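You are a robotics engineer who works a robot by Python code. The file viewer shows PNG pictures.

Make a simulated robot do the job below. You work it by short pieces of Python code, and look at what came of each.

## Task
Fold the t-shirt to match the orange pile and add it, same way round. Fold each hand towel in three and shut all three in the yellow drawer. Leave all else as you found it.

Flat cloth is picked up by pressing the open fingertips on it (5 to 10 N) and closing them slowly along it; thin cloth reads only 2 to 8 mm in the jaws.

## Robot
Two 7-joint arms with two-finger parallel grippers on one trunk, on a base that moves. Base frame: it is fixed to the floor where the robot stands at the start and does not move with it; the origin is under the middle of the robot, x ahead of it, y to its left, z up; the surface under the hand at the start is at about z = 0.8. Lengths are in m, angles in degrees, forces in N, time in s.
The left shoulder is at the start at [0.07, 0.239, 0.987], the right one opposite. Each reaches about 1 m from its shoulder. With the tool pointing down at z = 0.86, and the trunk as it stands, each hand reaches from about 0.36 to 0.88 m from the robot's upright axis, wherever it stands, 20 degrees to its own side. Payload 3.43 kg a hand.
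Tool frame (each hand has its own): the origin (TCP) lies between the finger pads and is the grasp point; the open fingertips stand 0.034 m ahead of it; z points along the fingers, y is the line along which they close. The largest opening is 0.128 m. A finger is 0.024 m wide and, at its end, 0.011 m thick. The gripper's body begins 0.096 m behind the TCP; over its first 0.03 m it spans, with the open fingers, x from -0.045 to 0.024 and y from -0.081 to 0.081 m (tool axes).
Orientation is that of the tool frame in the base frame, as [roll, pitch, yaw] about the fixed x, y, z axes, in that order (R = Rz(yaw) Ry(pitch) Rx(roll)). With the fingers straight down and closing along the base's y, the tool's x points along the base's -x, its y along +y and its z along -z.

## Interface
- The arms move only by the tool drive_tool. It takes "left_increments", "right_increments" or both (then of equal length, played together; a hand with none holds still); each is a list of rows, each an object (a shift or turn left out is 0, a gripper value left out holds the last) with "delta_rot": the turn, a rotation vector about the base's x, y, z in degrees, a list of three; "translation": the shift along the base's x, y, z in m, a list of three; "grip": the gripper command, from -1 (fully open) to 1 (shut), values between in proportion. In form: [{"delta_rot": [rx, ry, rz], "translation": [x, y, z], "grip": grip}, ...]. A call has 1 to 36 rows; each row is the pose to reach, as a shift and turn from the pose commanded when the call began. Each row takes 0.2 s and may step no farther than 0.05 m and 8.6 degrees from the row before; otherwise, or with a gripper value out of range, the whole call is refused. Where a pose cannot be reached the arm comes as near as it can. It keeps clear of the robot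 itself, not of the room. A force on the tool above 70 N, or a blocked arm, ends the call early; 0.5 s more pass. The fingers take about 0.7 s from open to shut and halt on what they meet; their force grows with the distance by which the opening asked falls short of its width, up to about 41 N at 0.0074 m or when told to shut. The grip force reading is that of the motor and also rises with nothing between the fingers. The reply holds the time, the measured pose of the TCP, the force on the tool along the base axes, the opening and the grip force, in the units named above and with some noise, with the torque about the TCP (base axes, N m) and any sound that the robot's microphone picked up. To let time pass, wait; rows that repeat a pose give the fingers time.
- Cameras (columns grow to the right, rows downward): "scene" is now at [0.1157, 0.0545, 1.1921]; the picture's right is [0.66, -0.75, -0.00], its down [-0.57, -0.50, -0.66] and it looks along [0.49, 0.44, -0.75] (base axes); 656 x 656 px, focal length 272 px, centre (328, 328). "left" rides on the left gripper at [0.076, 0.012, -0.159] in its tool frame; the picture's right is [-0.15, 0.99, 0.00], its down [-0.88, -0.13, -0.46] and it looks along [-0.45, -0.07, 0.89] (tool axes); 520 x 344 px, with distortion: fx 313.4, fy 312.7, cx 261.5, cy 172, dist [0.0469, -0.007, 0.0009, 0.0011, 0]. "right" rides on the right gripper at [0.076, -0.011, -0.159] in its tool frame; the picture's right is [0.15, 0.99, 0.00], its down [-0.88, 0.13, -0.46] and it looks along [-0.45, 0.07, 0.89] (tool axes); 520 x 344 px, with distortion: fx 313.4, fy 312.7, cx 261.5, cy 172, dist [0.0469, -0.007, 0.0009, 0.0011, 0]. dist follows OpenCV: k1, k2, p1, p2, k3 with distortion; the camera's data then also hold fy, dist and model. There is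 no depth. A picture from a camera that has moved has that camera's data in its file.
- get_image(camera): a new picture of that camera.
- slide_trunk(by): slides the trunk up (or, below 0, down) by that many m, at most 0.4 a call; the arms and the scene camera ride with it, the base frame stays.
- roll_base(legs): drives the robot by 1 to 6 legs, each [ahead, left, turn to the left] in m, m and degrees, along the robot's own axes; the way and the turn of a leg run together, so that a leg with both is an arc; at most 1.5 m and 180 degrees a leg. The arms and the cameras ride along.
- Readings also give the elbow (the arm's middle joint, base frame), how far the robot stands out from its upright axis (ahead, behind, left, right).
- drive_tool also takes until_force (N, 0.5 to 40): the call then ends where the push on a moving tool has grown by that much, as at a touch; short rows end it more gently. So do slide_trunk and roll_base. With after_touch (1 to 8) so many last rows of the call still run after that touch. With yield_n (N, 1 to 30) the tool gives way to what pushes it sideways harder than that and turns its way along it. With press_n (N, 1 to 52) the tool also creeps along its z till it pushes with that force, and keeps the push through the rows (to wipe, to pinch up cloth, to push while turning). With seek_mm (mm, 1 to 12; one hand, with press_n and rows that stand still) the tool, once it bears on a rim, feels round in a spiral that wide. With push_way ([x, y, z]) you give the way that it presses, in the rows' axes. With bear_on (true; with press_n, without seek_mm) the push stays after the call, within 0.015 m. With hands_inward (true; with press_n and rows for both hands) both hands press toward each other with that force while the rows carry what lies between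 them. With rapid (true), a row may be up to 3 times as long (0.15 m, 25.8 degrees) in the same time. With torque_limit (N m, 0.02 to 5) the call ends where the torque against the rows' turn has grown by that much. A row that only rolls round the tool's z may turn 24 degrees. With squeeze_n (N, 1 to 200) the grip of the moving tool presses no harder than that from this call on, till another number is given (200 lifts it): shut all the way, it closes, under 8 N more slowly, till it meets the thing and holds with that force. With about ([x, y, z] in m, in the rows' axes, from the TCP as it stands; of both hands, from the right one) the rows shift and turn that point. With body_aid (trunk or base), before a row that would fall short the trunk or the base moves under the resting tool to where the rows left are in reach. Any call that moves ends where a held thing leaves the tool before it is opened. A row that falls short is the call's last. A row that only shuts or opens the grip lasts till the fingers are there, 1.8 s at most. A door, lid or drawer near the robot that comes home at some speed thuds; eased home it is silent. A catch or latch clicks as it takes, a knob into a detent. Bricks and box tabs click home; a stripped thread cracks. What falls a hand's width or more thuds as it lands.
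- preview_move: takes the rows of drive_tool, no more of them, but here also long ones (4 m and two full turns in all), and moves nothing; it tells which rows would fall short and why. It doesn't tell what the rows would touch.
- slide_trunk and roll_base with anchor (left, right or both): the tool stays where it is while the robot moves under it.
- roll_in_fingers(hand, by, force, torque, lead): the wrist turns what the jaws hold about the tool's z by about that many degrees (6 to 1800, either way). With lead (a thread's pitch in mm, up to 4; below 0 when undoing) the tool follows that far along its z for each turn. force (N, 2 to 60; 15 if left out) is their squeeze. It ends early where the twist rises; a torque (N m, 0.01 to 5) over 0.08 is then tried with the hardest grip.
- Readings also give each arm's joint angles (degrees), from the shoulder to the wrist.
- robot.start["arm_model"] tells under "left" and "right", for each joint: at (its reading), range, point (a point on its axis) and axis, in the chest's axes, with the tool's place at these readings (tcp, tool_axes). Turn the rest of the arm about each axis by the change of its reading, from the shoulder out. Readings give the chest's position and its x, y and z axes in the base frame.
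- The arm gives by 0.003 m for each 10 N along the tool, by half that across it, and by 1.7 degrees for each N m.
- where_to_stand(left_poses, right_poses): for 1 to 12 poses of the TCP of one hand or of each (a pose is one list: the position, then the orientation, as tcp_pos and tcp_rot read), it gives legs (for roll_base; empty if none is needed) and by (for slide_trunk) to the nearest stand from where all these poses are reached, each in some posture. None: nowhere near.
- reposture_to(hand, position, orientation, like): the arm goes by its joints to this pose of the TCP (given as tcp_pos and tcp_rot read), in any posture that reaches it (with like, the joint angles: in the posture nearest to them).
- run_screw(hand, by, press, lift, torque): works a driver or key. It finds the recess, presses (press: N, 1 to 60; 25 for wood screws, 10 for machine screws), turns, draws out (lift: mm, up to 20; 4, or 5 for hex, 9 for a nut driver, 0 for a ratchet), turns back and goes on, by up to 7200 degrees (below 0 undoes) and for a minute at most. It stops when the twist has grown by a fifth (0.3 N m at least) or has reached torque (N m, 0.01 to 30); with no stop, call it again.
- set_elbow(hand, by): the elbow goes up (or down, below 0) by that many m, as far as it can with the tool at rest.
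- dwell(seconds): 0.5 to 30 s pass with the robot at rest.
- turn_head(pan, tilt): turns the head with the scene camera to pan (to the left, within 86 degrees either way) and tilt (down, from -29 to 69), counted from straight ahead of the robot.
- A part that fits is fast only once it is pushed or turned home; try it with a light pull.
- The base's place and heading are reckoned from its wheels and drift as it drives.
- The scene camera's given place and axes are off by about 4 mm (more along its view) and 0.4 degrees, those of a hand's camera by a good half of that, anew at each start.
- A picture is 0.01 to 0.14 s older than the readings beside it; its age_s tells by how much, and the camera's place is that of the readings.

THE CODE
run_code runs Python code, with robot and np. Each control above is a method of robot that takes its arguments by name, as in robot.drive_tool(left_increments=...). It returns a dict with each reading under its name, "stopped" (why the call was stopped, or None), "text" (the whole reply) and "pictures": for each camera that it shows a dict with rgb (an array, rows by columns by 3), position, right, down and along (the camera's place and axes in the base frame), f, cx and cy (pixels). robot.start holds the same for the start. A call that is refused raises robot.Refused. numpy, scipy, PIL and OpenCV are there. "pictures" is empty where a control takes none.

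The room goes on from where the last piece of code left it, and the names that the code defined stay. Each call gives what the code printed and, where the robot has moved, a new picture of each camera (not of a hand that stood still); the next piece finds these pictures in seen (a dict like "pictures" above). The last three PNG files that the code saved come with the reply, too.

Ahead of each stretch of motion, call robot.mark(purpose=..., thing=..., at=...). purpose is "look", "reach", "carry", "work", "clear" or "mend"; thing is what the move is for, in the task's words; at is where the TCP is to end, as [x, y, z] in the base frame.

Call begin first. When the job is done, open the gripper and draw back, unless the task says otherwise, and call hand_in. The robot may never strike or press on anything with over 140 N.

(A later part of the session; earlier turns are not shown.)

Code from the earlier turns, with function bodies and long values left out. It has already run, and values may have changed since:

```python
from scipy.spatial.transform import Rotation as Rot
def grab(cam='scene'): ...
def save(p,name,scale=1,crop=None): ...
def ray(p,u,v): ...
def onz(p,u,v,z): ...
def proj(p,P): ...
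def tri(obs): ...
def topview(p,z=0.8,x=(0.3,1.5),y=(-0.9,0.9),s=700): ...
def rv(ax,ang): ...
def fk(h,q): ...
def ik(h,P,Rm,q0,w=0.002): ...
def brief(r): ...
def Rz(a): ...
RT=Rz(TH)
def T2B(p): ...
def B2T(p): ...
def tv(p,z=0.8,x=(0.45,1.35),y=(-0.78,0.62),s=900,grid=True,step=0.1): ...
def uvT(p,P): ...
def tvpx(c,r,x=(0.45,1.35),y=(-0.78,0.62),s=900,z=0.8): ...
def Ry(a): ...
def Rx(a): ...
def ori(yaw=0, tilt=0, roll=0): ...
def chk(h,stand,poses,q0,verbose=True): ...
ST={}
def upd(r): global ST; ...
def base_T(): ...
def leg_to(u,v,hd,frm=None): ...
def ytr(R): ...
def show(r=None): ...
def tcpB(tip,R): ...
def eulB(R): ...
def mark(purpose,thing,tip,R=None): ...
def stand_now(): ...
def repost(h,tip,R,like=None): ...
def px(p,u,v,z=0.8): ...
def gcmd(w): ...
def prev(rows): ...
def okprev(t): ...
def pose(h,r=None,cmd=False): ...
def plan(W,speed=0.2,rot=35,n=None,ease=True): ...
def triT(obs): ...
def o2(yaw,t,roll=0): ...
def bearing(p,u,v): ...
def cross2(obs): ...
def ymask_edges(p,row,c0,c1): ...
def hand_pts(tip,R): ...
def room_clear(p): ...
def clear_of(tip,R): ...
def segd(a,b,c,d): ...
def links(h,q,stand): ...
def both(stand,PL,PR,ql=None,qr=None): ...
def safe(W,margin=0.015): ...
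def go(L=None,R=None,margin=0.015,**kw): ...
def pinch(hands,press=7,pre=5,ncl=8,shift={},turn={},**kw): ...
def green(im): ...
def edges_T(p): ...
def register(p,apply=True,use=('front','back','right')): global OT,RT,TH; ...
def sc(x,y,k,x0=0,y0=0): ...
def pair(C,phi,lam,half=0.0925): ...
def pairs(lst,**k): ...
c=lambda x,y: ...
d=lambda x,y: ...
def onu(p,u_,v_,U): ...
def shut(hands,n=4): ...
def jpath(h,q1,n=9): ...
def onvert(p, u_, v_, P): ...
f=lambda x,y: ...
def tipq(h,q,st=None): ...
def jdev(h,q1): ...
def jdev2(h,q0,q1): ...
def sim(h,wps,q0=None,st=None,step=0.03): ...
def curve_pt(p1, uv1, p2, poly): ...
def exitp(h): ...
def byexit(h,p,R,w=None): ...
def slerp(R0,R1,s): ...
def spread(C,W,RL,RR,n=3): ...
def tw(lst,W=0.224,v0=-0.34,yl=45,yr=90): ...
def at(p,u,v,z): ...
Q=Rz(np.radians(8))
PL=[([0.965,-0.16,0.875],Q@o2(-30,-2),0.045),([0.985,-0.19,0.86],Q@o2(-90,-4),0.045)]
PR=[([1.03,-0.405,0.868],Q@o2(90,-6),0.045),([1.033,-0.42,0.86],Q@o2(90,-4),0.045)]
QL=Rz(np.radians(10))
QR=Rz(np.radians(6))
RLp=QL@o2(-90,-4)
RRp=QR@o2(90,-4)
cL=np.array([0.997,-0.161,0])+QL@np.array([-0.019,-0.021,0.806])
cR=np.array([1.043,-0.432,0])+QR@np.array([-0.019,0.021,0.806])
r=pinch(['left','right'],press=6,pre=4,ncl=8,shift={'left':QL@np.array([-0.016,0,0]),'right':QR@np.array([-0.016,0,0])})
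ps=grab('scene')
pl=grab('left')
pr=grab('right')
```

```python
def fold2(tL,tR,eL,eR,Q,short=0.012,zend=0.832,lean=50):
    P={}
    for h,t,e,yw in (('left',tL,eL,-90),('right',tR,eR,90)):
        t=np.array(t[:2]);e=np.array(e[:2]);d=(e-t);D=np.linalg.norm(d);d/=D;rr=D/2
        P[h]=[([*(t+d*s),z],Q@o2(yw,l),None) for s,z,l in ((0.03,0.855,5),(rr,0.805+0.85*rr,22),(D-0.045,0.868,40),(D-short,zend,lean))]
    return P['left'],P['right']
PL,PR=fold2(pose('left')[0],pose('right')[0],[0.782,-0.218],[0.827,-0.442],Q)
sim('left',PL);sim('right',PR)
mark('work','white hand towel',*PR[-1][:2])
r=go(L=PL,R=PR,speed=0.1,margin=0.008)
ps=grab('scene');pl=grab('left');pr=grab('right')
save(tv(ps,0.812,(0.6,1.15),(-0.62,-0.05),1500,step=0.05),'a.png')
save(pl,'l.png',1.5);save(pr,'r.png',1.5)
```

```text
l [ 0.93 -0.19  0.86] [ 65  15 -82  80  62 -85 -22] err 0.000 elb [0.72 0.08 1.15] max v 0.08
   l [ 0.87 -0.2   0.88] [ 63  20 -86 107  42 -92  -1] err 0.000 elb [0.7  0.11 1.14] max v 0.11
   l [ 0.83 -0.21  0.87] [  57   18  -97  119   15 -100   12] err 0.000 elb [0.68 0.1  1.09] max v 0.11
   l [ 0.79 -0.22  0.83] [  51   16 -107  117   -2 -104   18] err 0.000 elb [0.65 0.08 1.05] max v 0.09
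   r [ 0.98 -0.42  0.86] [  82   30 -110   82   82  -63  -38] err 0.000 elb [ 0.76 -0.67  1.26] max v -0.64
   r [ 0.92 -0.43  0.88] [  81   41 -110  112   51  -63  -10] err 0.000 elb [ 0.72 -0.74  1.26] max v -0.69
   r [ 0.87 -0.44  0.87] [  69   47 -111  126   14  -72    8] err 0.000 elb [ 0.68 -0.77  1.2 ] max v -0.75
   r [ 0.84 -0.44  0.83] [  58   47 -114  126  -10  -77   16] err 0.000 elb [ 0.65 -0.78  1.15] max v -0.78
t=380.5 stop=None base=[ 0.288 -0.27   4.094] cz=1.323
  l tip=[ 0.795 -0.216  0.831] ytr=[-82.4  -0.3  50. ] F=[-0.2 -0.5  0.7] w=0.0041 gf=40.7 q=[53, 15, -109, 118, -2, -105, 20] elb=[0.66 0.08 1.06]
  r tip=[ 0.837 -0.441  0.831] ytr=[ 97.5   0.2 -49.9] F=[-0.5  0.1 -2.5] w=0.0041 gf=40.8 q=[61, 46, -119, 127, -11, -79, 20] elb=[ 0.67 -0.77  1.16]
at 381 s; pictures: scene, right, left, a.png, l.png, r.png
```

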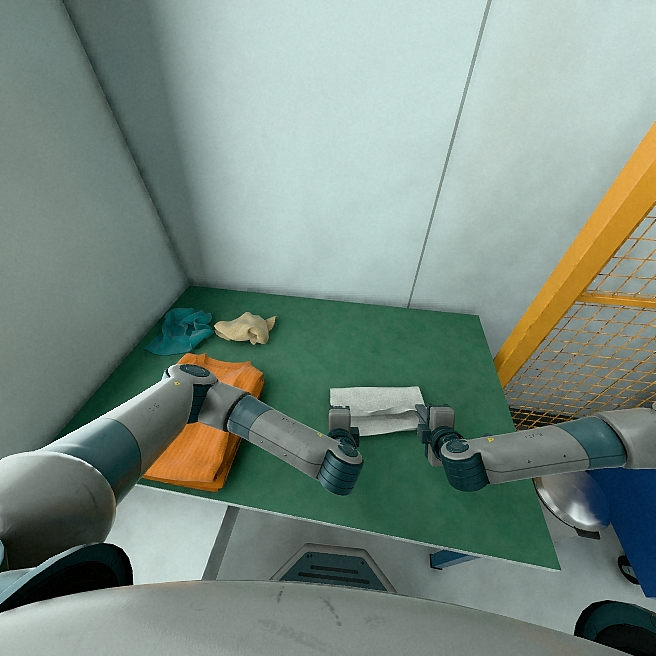

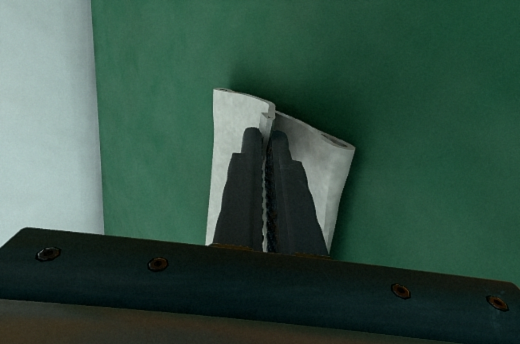

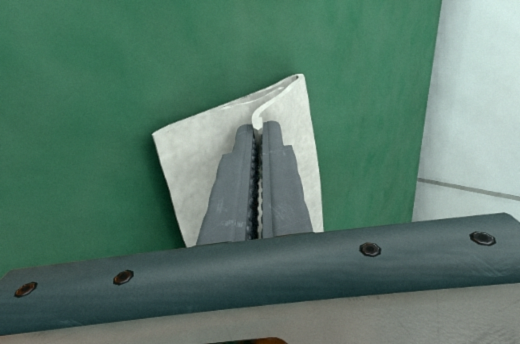

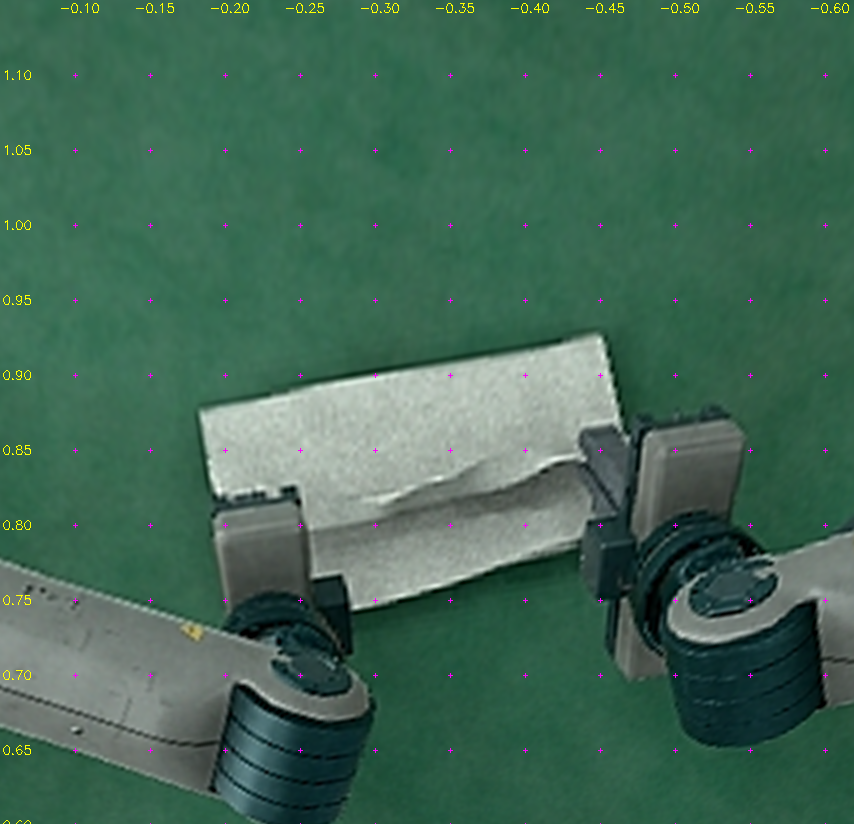

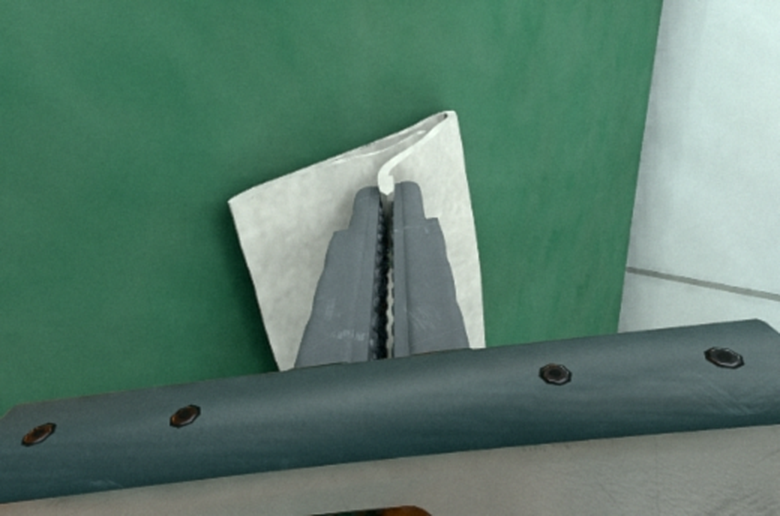

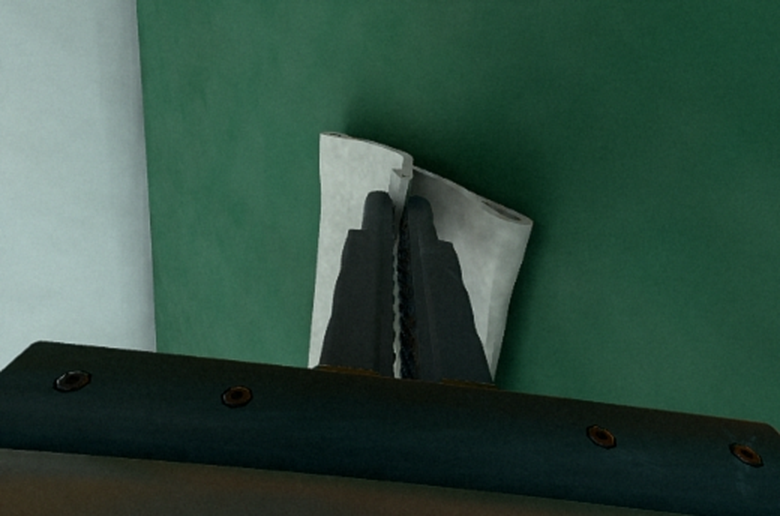

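```python
PL=[([0.785,-0.218,0.826],Q@o2(-90,25),None),([0.783,-0.218,0.826],Q@o2(-90,8),0.03)]
PR=[([0.829,-0.442,0.828],Q@o2(90,25),None),([0.827,-0.442,0.828],Q@o2(90,8),0.03)]
mark('work','white hand towel',*PR[-1][:2])
r=go(L=PL,R=PR,speed=0.06,margin=0.008,hold=1)
ps=grab('scene');pl=grab('left');pr=grab('right')
save(tv(ps,0.812,(0.6,1.15),(-0.62,-0.05),1500,step=0.05),'a.png')
save(pl,'l.png',3,(130,50,400,260));save(pr,'r.png',3,(130,50,400,260))
```

```text
t=383.3 stop=None base=[ 0.288 -0.27   4.094] cz=1.323
  l tip=[ 0.783 -0.218  0.826] ytr=[-81.7   0.2   8.1] F=[-0.3 -0.5  0. ] w=0.0302 gf=0.2 q=[58, 19, -88, 109, 50, -92, 3] elb=[0.68 0.11 1.1 ]
  r tip=[ 0.827 -0.442  0.828] ytr=[98.4 -0.1 -7.9] F=[-0.1 -0.1 -0.8] w=0.0296 gf=0.1 q=[82, 41, -118, 115, 60, -62, -9] elb=[ 0.73 -0.74  1.26]
at 383 s; pictures: scene, right, left, a.png, l.png, r.png
```

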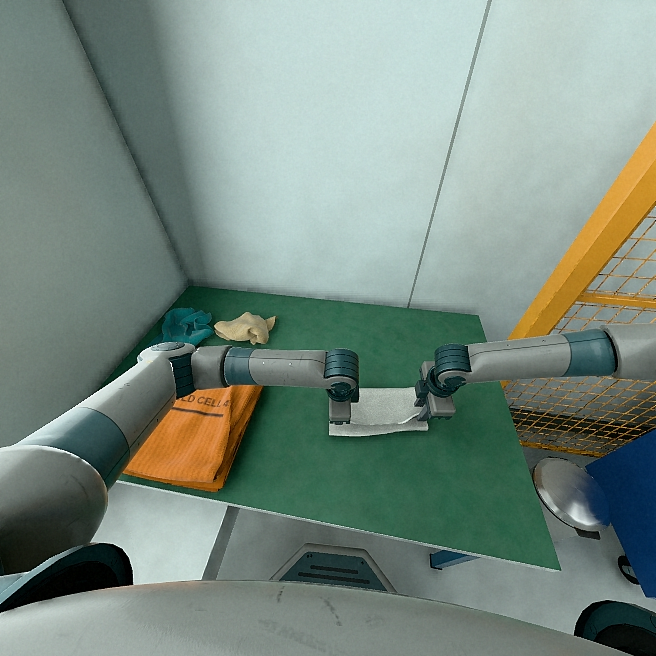

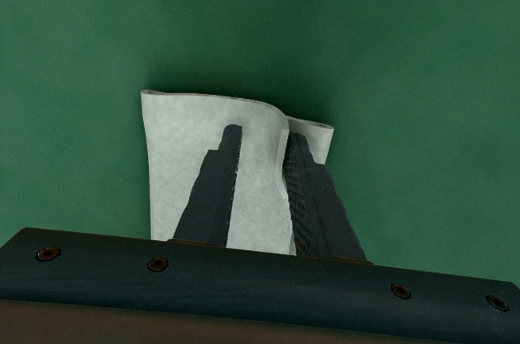

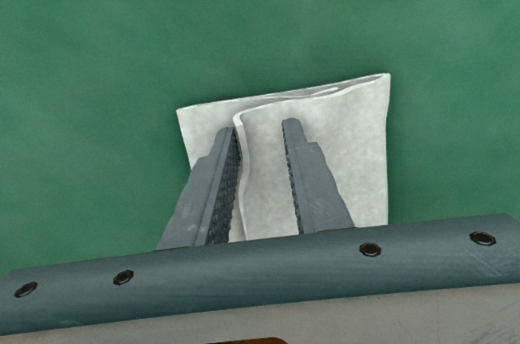

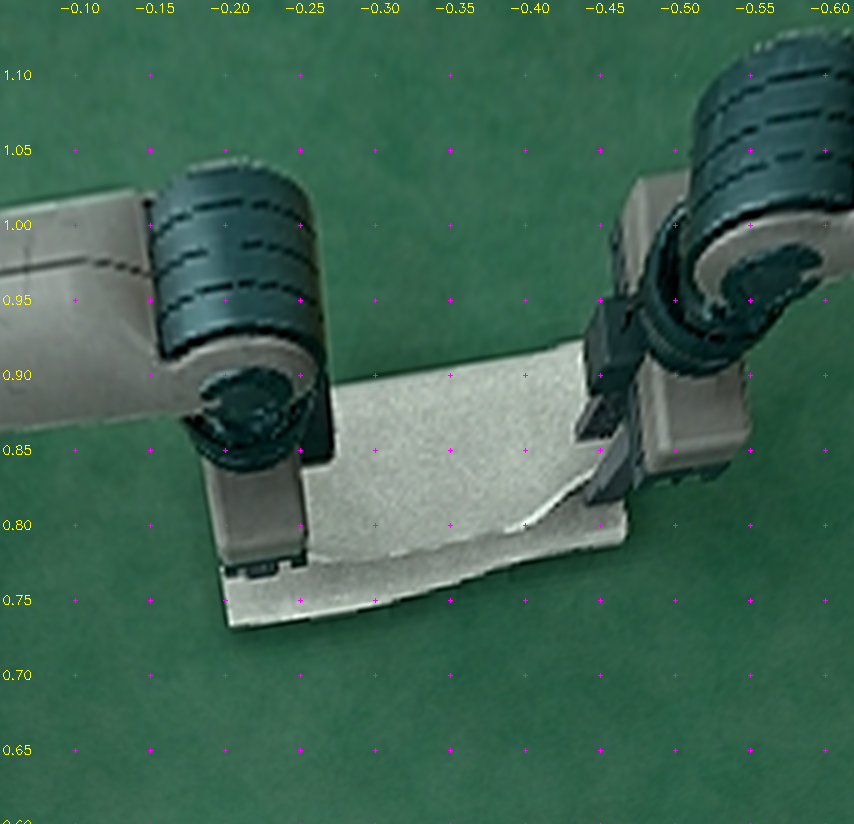

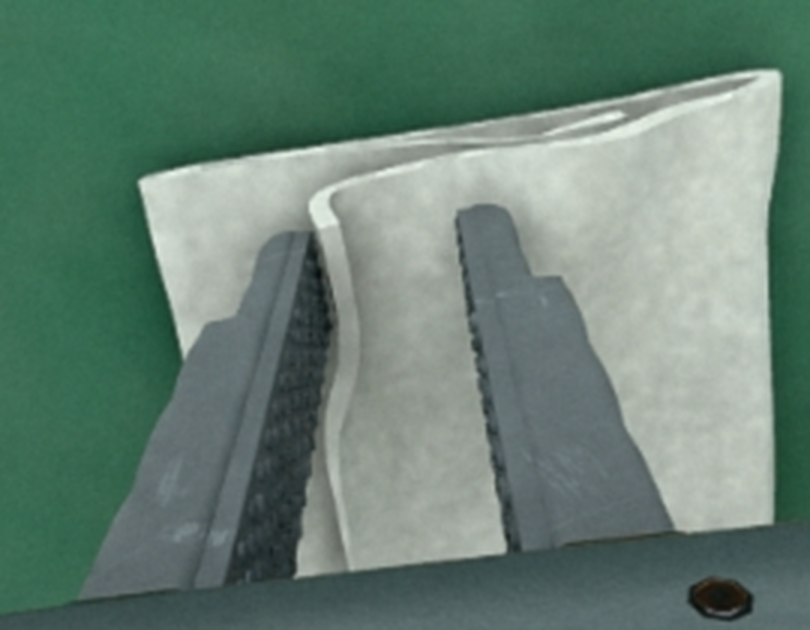

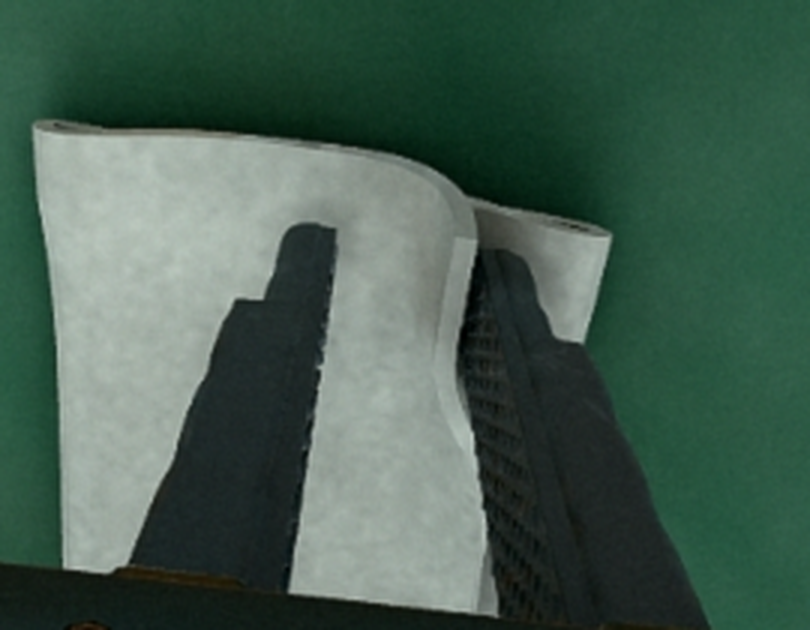

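```python
PL=[([0.745,-0.224,0.828],Q@o2(-90,3),0.034),([0.735,-0.24,0.86],Q@o2(-90,5),0.05),([0.765,-0.33,0.88],Q@o2(-90,10),0.06)]
PR=[([0.789,-0.447,0.830],Q@o2(90,3),0.034),([0.778,-0.465,0.865],Q@o2(90,8),0.034),([0.78,-0.55,0.95],o2(80,30,10),0.034)]
sim('left',PL);sim('right',PR)
mark('clear','white hand towel',*PL[-1][:2])
r=go(L=PL,R=PR,speed=[0.07,0.1,0.15])
ps=grab('scene');pl=grab('left');pr=grab('right')
save(tv(ps,0.812,(0.6,1.15),(-0.62,-0.05),1500,step=0.05),'a.png')
save(tv(pl,0.812,(0.65,1.0),(-0.52,-0.12),2000,step=0.05),'l.png');save(pr,'r.png',1.5)
```

```text
l [ 0.74 -0.22  0.83] [ 57  19 -87 110  55 -93   3] err 0.000 elb [0.68 0.11 1.1 ] max v 0.11
   l [ 0.74 -0.24  0.86] [ 58  17 -86 114  55 -97   8] err 0.000 elb [0.69 0.09 1.11] max v 0.10
   l [ 0.76 -0.33  0.88] [ 61   4 -87 105  52 -99  10] err 0.000 elb [0.71 0.   1.12] max v 0.07
   r [ 0.79 -0.45  0.83] [  82   41 -118  116   65  -63  -11] err 0.000 elb [ 0.72 -0.74  1.26] max v -0.74
   r [ 0.78 -0.46  0.86] [  84   47 -118  125   58  -66   -6] err 0.000 elb [ 0.7  -0.77  1.28] max v -0.76
   r [ 0.78 -0.55  0.95] [  82   73 -114  142   32  -60   12] err 0.001 elb [ 0.55 -0.9   1.29] max v -0.80
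t=387.1 stop=None base=[ 0.288 -0.27   4.094] cz=1.322
  l tip=[ 0.765 -0.33   0.879] ytr=[-81.8   0.1   9.9] F=[-0.1  0.  -0.1] w=0.0612 gf=0.2 q=[60, 4, -87, 106, 52, -100, 11] elb=[0.71 0.   1.11]
  r tip=[ 0.781 -0.549  0.95 ] ytr=[ 72.9  16.8 -27.1] F=[-0.4  0.4 -1.8] w=0.0325 gf=0.0 q=[83, 74, -114, 144, 31, -62, 14] elb=[ 0.55 -0.89  1.29]
at 387 s; pictures: scene, right, left, a.png, l.png, r.png
```

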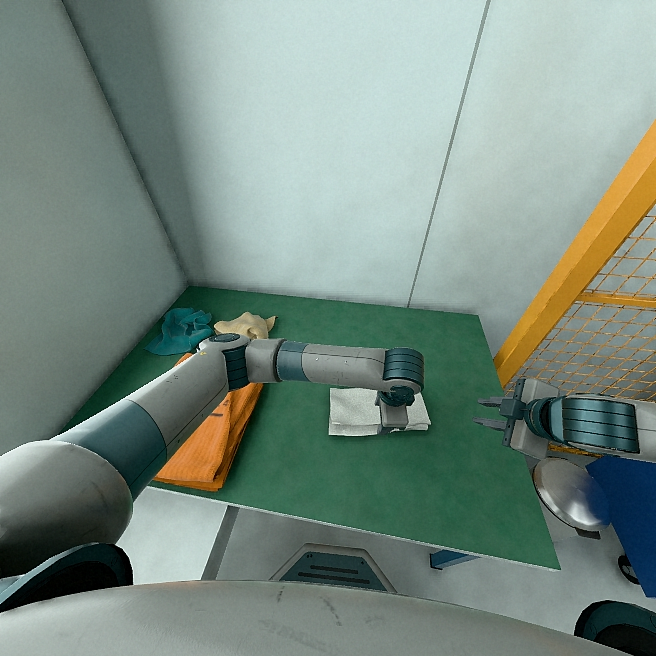

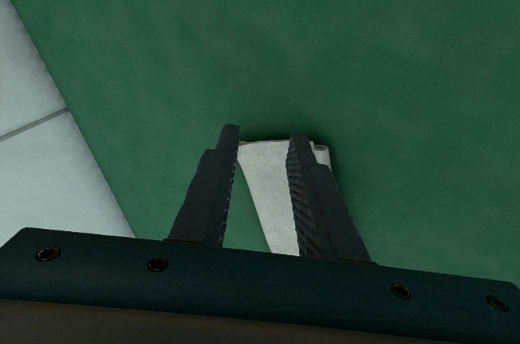

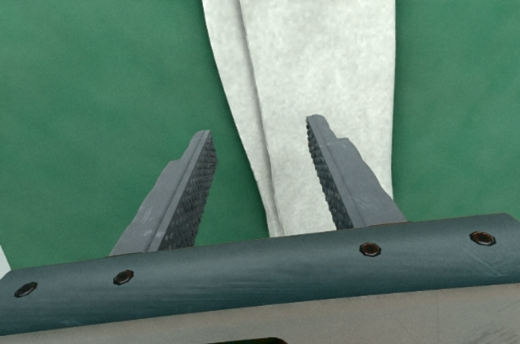

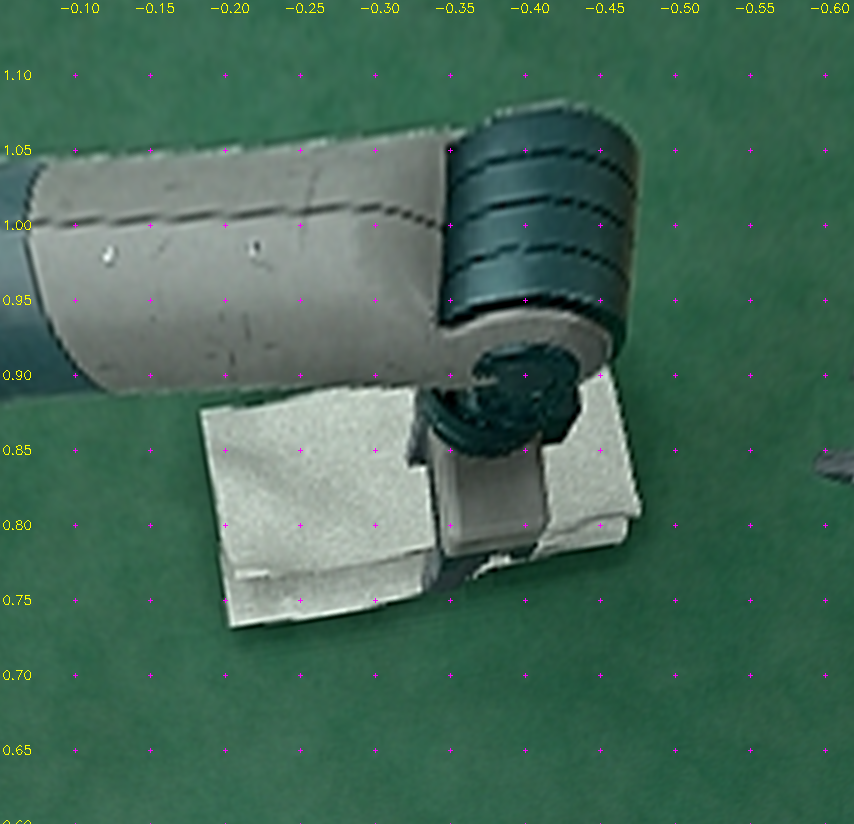

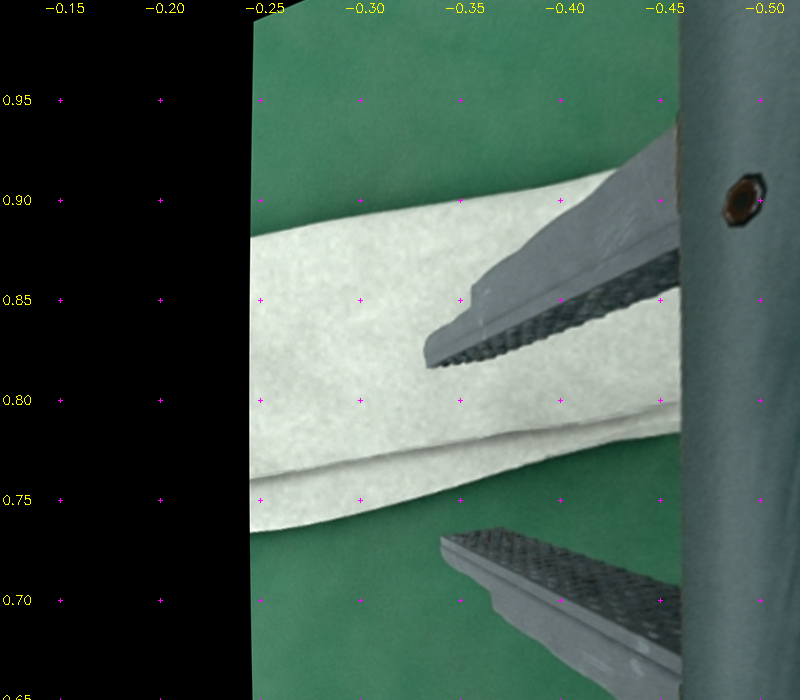

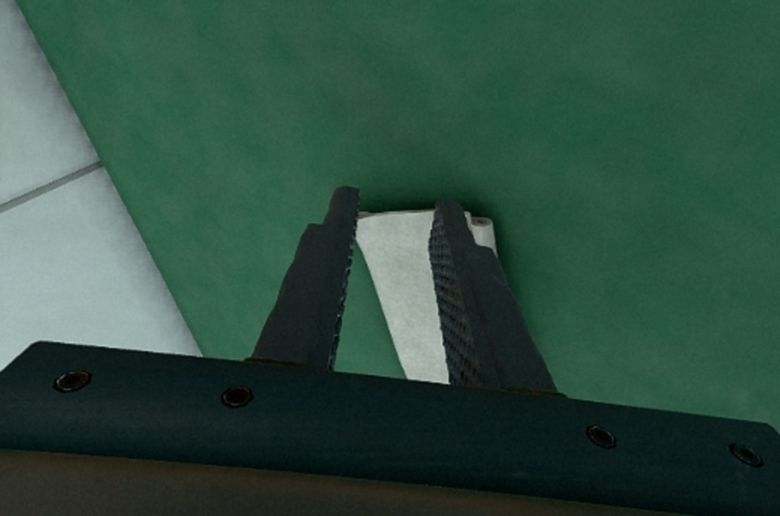

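```python
def slide(h,w1,shift,n=5,press=3,pre=3,turn=None,last=0,**kw):
    w0=ST[h+'_width'];t0,R0=pose(h);R1=R0 if turn is None else turn
    d0=tcpB(t0,R1)-tcpB(t0,R0);dr=[float(a) for a in Rot.from_matrix(RT@R1@R0.T@RT.T).as_rotvec(degrees=True)]
    L=[{'translation':[float(a) for a in d0],'delta_rot':dr} for _ in range(pre)]
    for i in range(1,n+1):
        L.append({'translation':[float(a) for a in d0+RT@np.array(shift)*i/n],'delta_rot':dr,'grip':gcmd(w0+(w1-w0)*i/n)})
    L+=[dict(L[-1]) for _ in range(last)]
    r=upd(robot.drive_tool(**{h+'_increments':L},press_n=press,**kw));show();return r
Q10=Rz(np.radians(10));Rp=Q10@o2(-90,5)
c=np.array([0.7505,-0.33,0])+Q10@np.array([-0.004+0.0375,0,0.811])
mark('reach','white hand towel',c,Rp)
r=go(L=[(c,Rp,0.075)],speed=0.08)
mark('work','white hand towel',c+Q10@np.array([-0.012,0,-0.004]),Rp)
r=slide('left',0.051,Q10@np.array([-0.012,0,0]),n=5,press=3,pre=3)
ps=grab('scene');pl=grab('left');pr=grab('right')
save(tv(ps,0.812,(0.6,1.15),(-0.62,-0.05),1500,step=0.05),'a.png')
save(pl,'l.png',2);save(pr,'r.png',4,(180,90,380,260))
```

```text
t=388.8 stop=None base=[ 0.288 -0.27   4.094] cz=1.324
  l tip=[ 0.783 -0.324  0.812] ytr=[-80.3  -0.3   5.3] F=[-0.1 -0.3  0.8] w=0.0751 gf=0.0 q=[57, 5, -88, 95, 52, -92, 4] elb=[0.7  0.01 1.09]
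  r tip=[ 0.781 -0.549  0.95 ] ytr=[ 72.9  16.8 -27.1] F=[-0.6  0.5 -1.6] w=0.0325 gf=0.0 q=[83, 74, -115, 144, 30, -62, 14] elb=[ 0.55 -0.89  1.29]
t=390.8 stop=None base=[ 0.288 -0.269  4.094] cz=1.324
  l tip=[ 0.773 -0.326  0.809] ytr=[-80.3   0.1   5.4] F=[1.8 0.1 2.1] w=0.0502 gf=1.2 q=[56, 5, -89, 97, 51, -92, 6] elb=[0.69 0.01 1.09]
  r tip=[ 0.781 -0.549  0.95 ] ytr=[ 72.9  16.8 -27.1] F=[-0.6  0.3 -1.9] w=0.0325 gf=0.2 q=[83, 74, -115, 144, 30, -62, 14] elb=[ 0.55 -0.89  1.29]
at 391 s; pictures: scene, left, a.png, l.png, r.png
```

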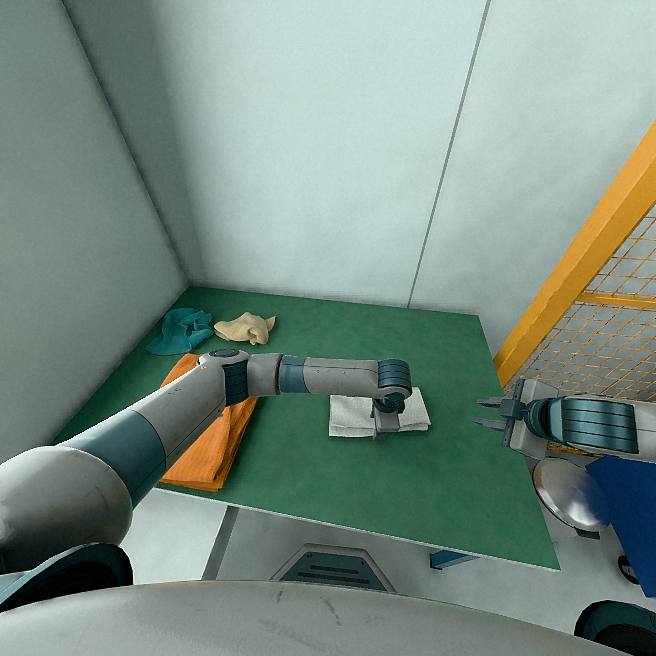

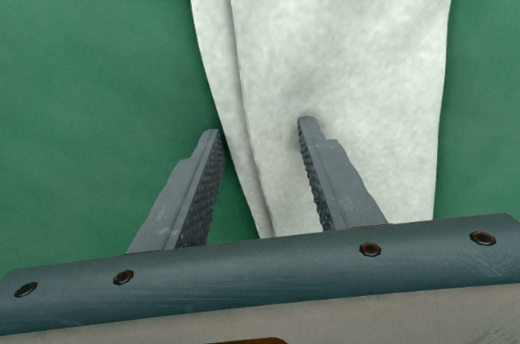

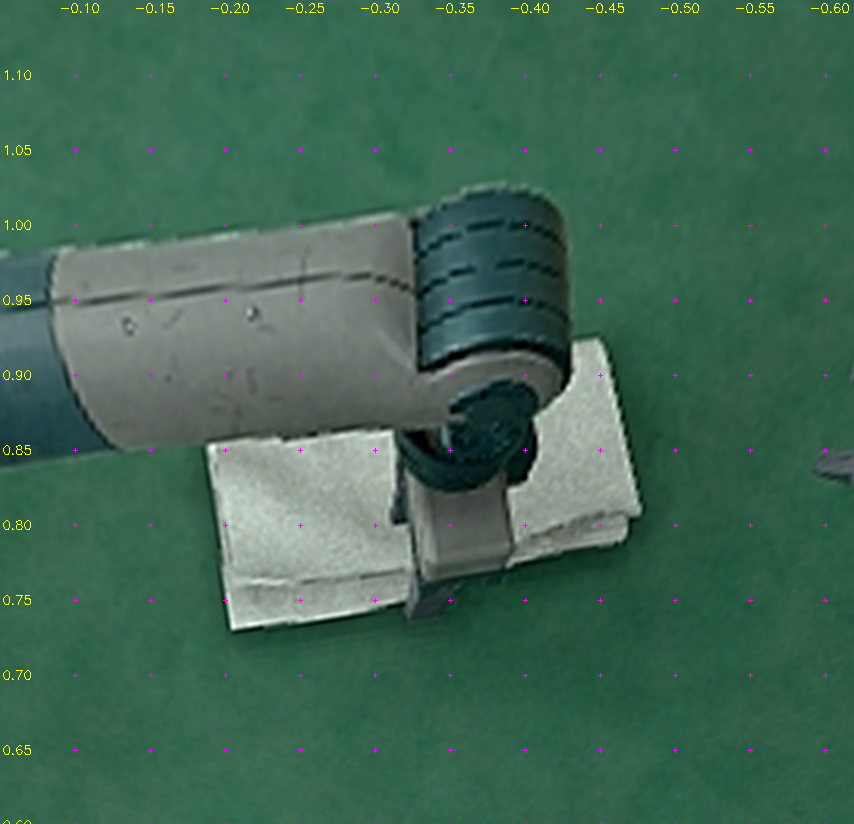

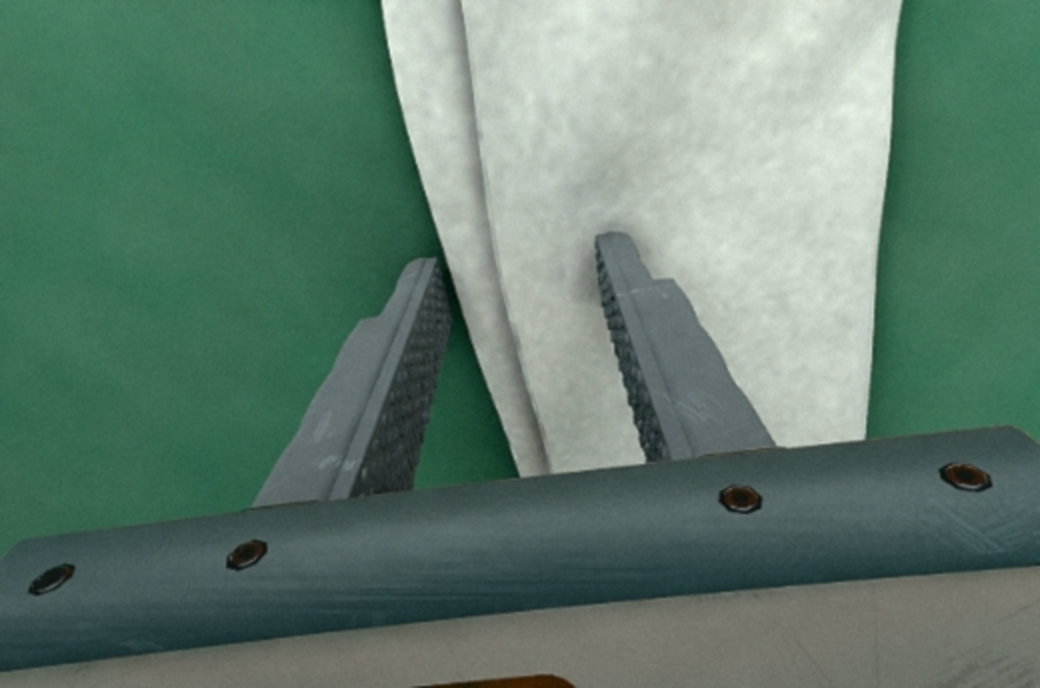

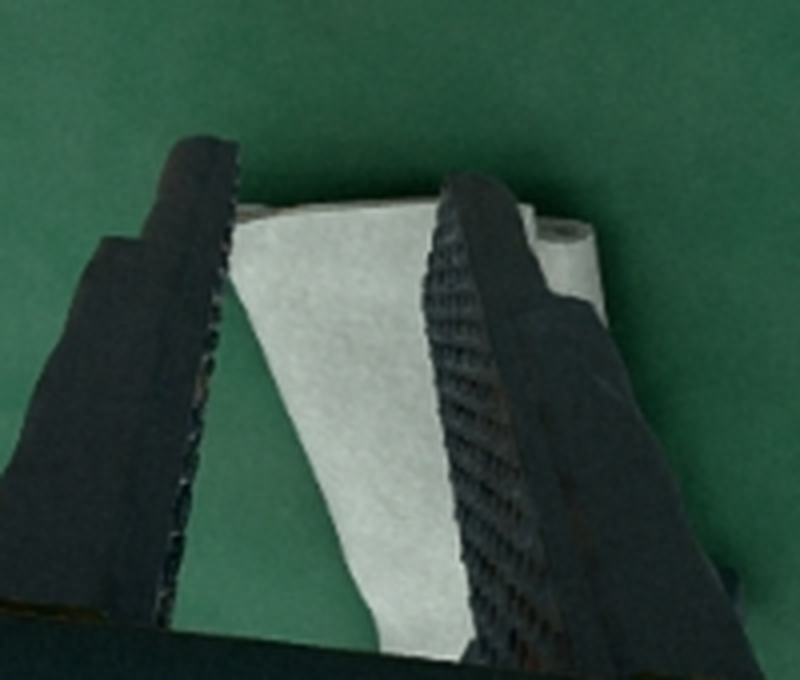

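```python
mark('reach','white hand towel',pose('left')[0]+Q10@np.array([0.016,0,-0.003]),Q10@o2(-90,10))
r=pinch(['left'],press=6,pre=3,ncl=8,shift={'left':Q10@np.array([0.016,0,0])},turn={'left':Q10@o2(-90,10)})
ps=grab('scene');pl=grab('left');pr=grab('right')
save(ps,'a.png',6,(310,350,450,460))
save(pl,'l.png',2)
t0=pose('left')[0]
def rad(yaw,lean): return Rz(np.radians(yaw))@o2(-90,lean)
PL=[([0.82,-0.32,0.88],rad(10,10)),([0.83,-0.29,0.98],rad(15,15)),([0.76,-0.05,1.05],rad(40,30)),([0.58,0.2,1.05],rad(70,35)),([0.40,0.37,0.95],rad(90,25)),([0.375,0.40,0.78],rad(90,15)),([0.375,0.36,0.72],rad(90,20)),([0.375,0.32,0.665],rad(90,25))]
sim('left',PL)
```

```text
t=393.6 stop=None base=[ 0.288 -0.269  4.094] cz=1.324
  l tip=[ 0.787 -0.322  0.812] ytr=[-80.   -0.6   9.9] F=[-2.1  3.2  9. ] w=0.0070 gf=35.1 q=[57, 5, -90, 97, 47, -93, 7] elb=[0.7  0.   1.09]
  r tip=[ 0.78  -0.549  0.95 ] ytr=[ 72.9  16.7 -27.1] F=[-0.8  0.5 -1.3] w=0.0325 gf=0.1 q=[83, 74, -115, 144, 31, -62, 14] elb=[ 0.55 -0.89  1.29]
   l [ 0.82 -0.32  0.88] [ 62   5 -85  97  53 -96   4] err 0.000 elb [0.72 0.01 1.13] max v 0.01
   l [ 0.83 -0.29  0.98] [  69    7  -80  106   57 -106   12] err 0.000 elb [0.74 0.02 1.18] max v 0.02
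   l [ 0.76 -0.05  1.05] [  85   32  -93  139   64 -113   49] err 0.000 elb [0.7  0.2  1.29] max v 0.20
   l [0.58 0.2  1.05] [  89   71  -99  142   74 -113   51] err 0.049 elb [0.48 0.38 1.32] max v 0.38
   l [0.4  0.37 0.95] [ 38 117 -93 142  35 -60  49] err 0.050 elb [0.21 0.36 1.45] max v 0.40
   l [0.38 0.4  0.78] [  37  100 -110  118   24  -37   58] err 0.000 elb [0.27 0.4  1.35] max v 0.40
   l [0.38 0.36 0.72] [  34   88 -116  117   10  -50   78] err 0.000 elb [0.32 0.4  1.28] max v 0.40
   l [0.38 0.32 0.66] [  30   75 -117  114    5  -62   88] err 0.000 elb [0.36 0.38 1.2 ] max v 0.40
at 394 s; pictures: scene, left, a.png, l.png
```

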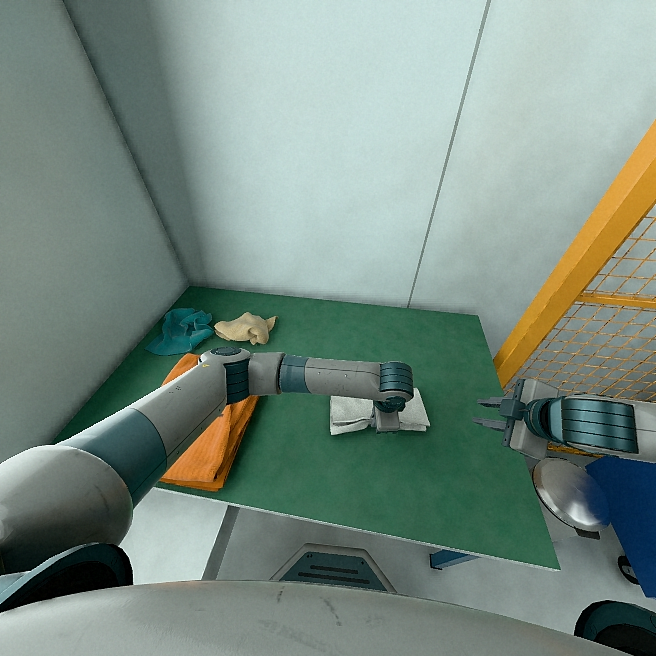

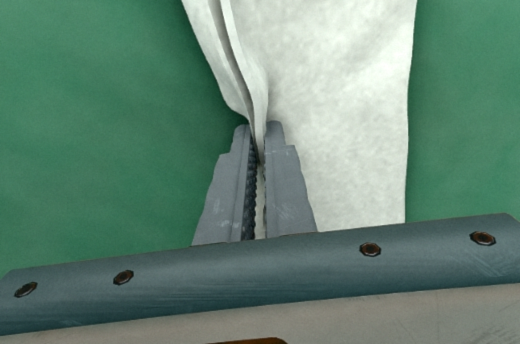

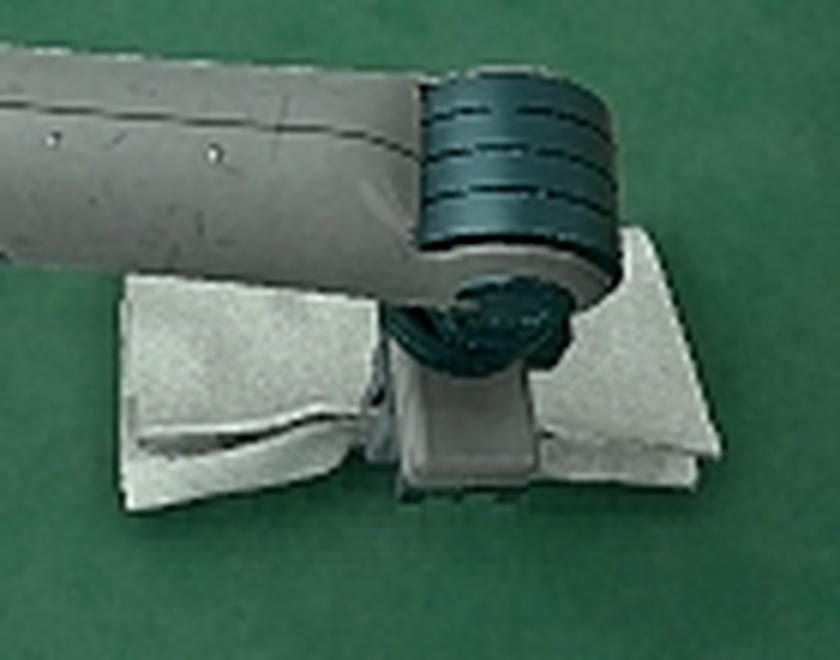

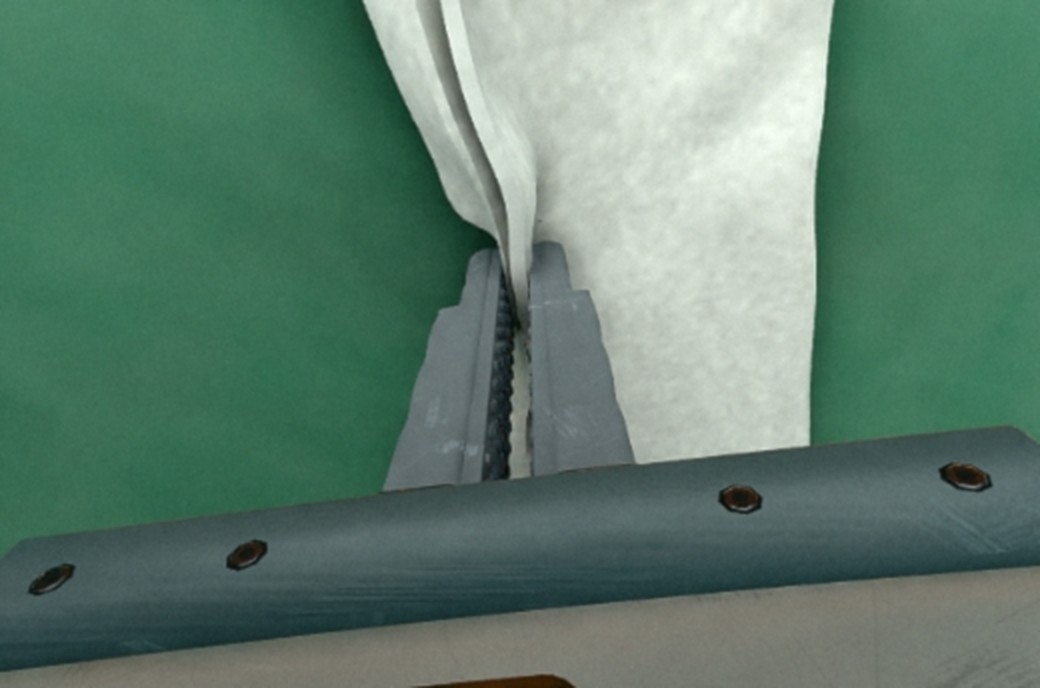

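```python
st=stand_now()
for cz in (1.324,1.45):
  for PL in ([([0.82,-0.32,0.88],rad(10,10)),([0.84,-0.29,0.98],rad(15,12)),([0.82,0.0,1.03],rad(40,15)),([0.68,0.28,1.03],rad(65,15)),([0.47,0.40,0.98],rad(85,10)),([0.385,0.41,0.87],rad(90,10)),([0.375,0.41,0.77],rad(90,12)),([0.375,0.36,0.71],rad(90,20)),([0.375,0.32,0.665],rad(90,25))],):
    s=(st[0],st[1],st[2],cz);print(cz)
    q0=chk('left',s,[pose('left')],ST['left_joint angles'],False)[-1][0]
    sim('left',PL,q0,s)
print(robot.start['arm_model']['left'])
```

```text
1.324
   l [ 0.82 -0.32  0.88] [ 62   5 -85  97  53 -96   4] err 0.000 elb [0.72 0.01 1.13] max v 0.01
   l [ 0.84 -0.29  0.98] [  69    7  -78  102   60 -105    9] err 0.000 elb [0.74 0.02 1.18] max v 0.02
   l [0.82 0.   1.03] [  69   42  -68  123   66 -109   18] err 0.000 elb [0.64 0.26 1.21] max v 0.26
   l [0.68 0.28 1.03] [ 59  85 -64 129  71 -92  14] err 0.000 elb [0.37 0.4  1.31] max v 0.40
   l [0.47 0.4  0.98] [ 53 117 -85 127  74 -59   9] err 0.000 elb [0.18 0.36 1.42] max v 0.40
   l [0.38 0.41 0.87] [  54  115 -109  122   57  -42   21] err 0.000 elb [0.18 0.36 1.4 ] max v 0.36
   l [0.38 0.41 0.77] [  61  103 -129  113   36  -35   42] err 0.000 elb [0.24 0.39 1.34] max v 0.39
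   l [0.38 0.36 0.71] [  57   85 -141  116    8  -49   82] err 0.000 elb [0.34 0.4  1.27] max v 0.40
   l [0.38 0.32 0.66] [  47   71 -139  114    4  -61   97] err 0.000 elb [0.41 0.38 1.2 ] max v 0.40
1.45
   l [ 0.82 -0.32  0.88] [ 55   4 -92  85  45 -83   1] err 0.000 elb [ 0.69 -0.01  1.2 ] max v -0.01
   l [ 0.84 -0.29  0.98] [ 61   8 -86  95  50 -93   7] err 0.000 elb [0.71 0.03 1.25] max v 0.03
   l [0.82 0.   1.03] [ 61  42 -79 117  53 -97  18] err 0.000 elb [0.62 0.26 1.29] max v 0.26
   l [0.68 0.28 1.03] [ 51  81 -76 123  57 -77  19] err 0.000 elb [0.39 0.4  1.4 ] max v 0.40
   l [0.47 0.4  0.98] [ 41 105 -93 119  58 -44  24] err 0.000 elb [0.26 0.39 1.51] max v 0.40
   l [0.38 0.41 0.87] [  38   96 -112  109   34  -28   50] err 0.000 elb [0.29 0.4  1.46] max v 0.40
   l [0.38 0.41 0.77] [  30   82 -115   96   13  -25   76] err 0.000 elb [0.34 0.39 1.37] max v 0.40
   l [0.38 0.36 0.71] [  24   70 -112   95    5  -43   89] err 0.000 elb [0.37 0.37 1.29] max v 0.39
   l [0.38 0.32 0.66] [  20   60 -112   90    5  -53   92] err 0.000 elb [0.38 0.33 1.22] max v 0.36
{'at': [102.61, -8.57, 75.28, 129.77, -110.07, -94.49, -123.61], 'range': [[-66.0, 170.0], [-23.0, 147.0], [-147.0, 147.0], [2.0, 144.0], [-164.0, 164.0], [-115.0, 115.0], [-172.0, 172.0]], 'point': [[0.0657, 0.1624, 0.0008], [0.0657, 0.2385, 0.0009], [0.1896, 0.2194, 0.0291], [0.4814, 0.2058, 0.1043], [0.4479, 0.3115, 0.1237], [0.3215, 0.5016, 0.1409], [0.3219, 0.5016, 0.0859]], 'axis': [[0.0, -1.0, -0.0009], [-0.2226, -0.0009, 0.9749], [-0.964, 0.1492, -0.22], [-0.2522, -0.2521, 0.9342], [0.5522, -0.8303, -0.075], [0.833, 0.5533, 0.0068], [-0.0075, -0.0011, 1.0]], 'slides': [False, False, False, False, False, False, False], 'tcp': [0.3233, 0.5018, -0.0951], 'tool_axes': [[-1.0, 0.0004, -0.0075], [0.0004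, 1.0, 0.0011], [0.0075, 0.0011, -1.0]]}
at 394 s; pictures: none, as the robot has not moved
```

```python
mark('carry','white hand towel',[0.375,0.32,0.665],rad(90,25))
r=go(L=[([0.82,-0.318,0.88],rad(10,10),None),([0.85,-0.28,0.98],rad(15,12),None)],speed=0.12)
ps=grab('scene');pl=grab('left');pr=grab('right')
save(ps,'a.png',4,(280,280,480,460))
save(pl,'l.png',1.5);save(pr,'r.png',1.5)
```

```text
t=396.2 stop=None base=[ 0.288 -0.269  4.094] cz=1.323
  l tip=[ 0.85  -0.281  0.98 ] ytr=[-74.9   0.4  11.8] F=[-0.3 -0.1 -0.3] w=0.0070 gf=35.4 q=[74, 9, -83, 103, 63, -100, 11] elb=[0.75 0.04 1.21]
  r tip=[ 0.781 -0.549  0.95 ] ytr=[ 72.9  16.8 -27.1] F=[-0.6  0.6 -2. ] w=0.0325 gf=0.1 q=[83, 74, -114, 144, 31, -62, 14] elb=[ 0.55 -0.89  1.29]
at 399 s; pictures: scene, left, a.png, l.png, r.png
```

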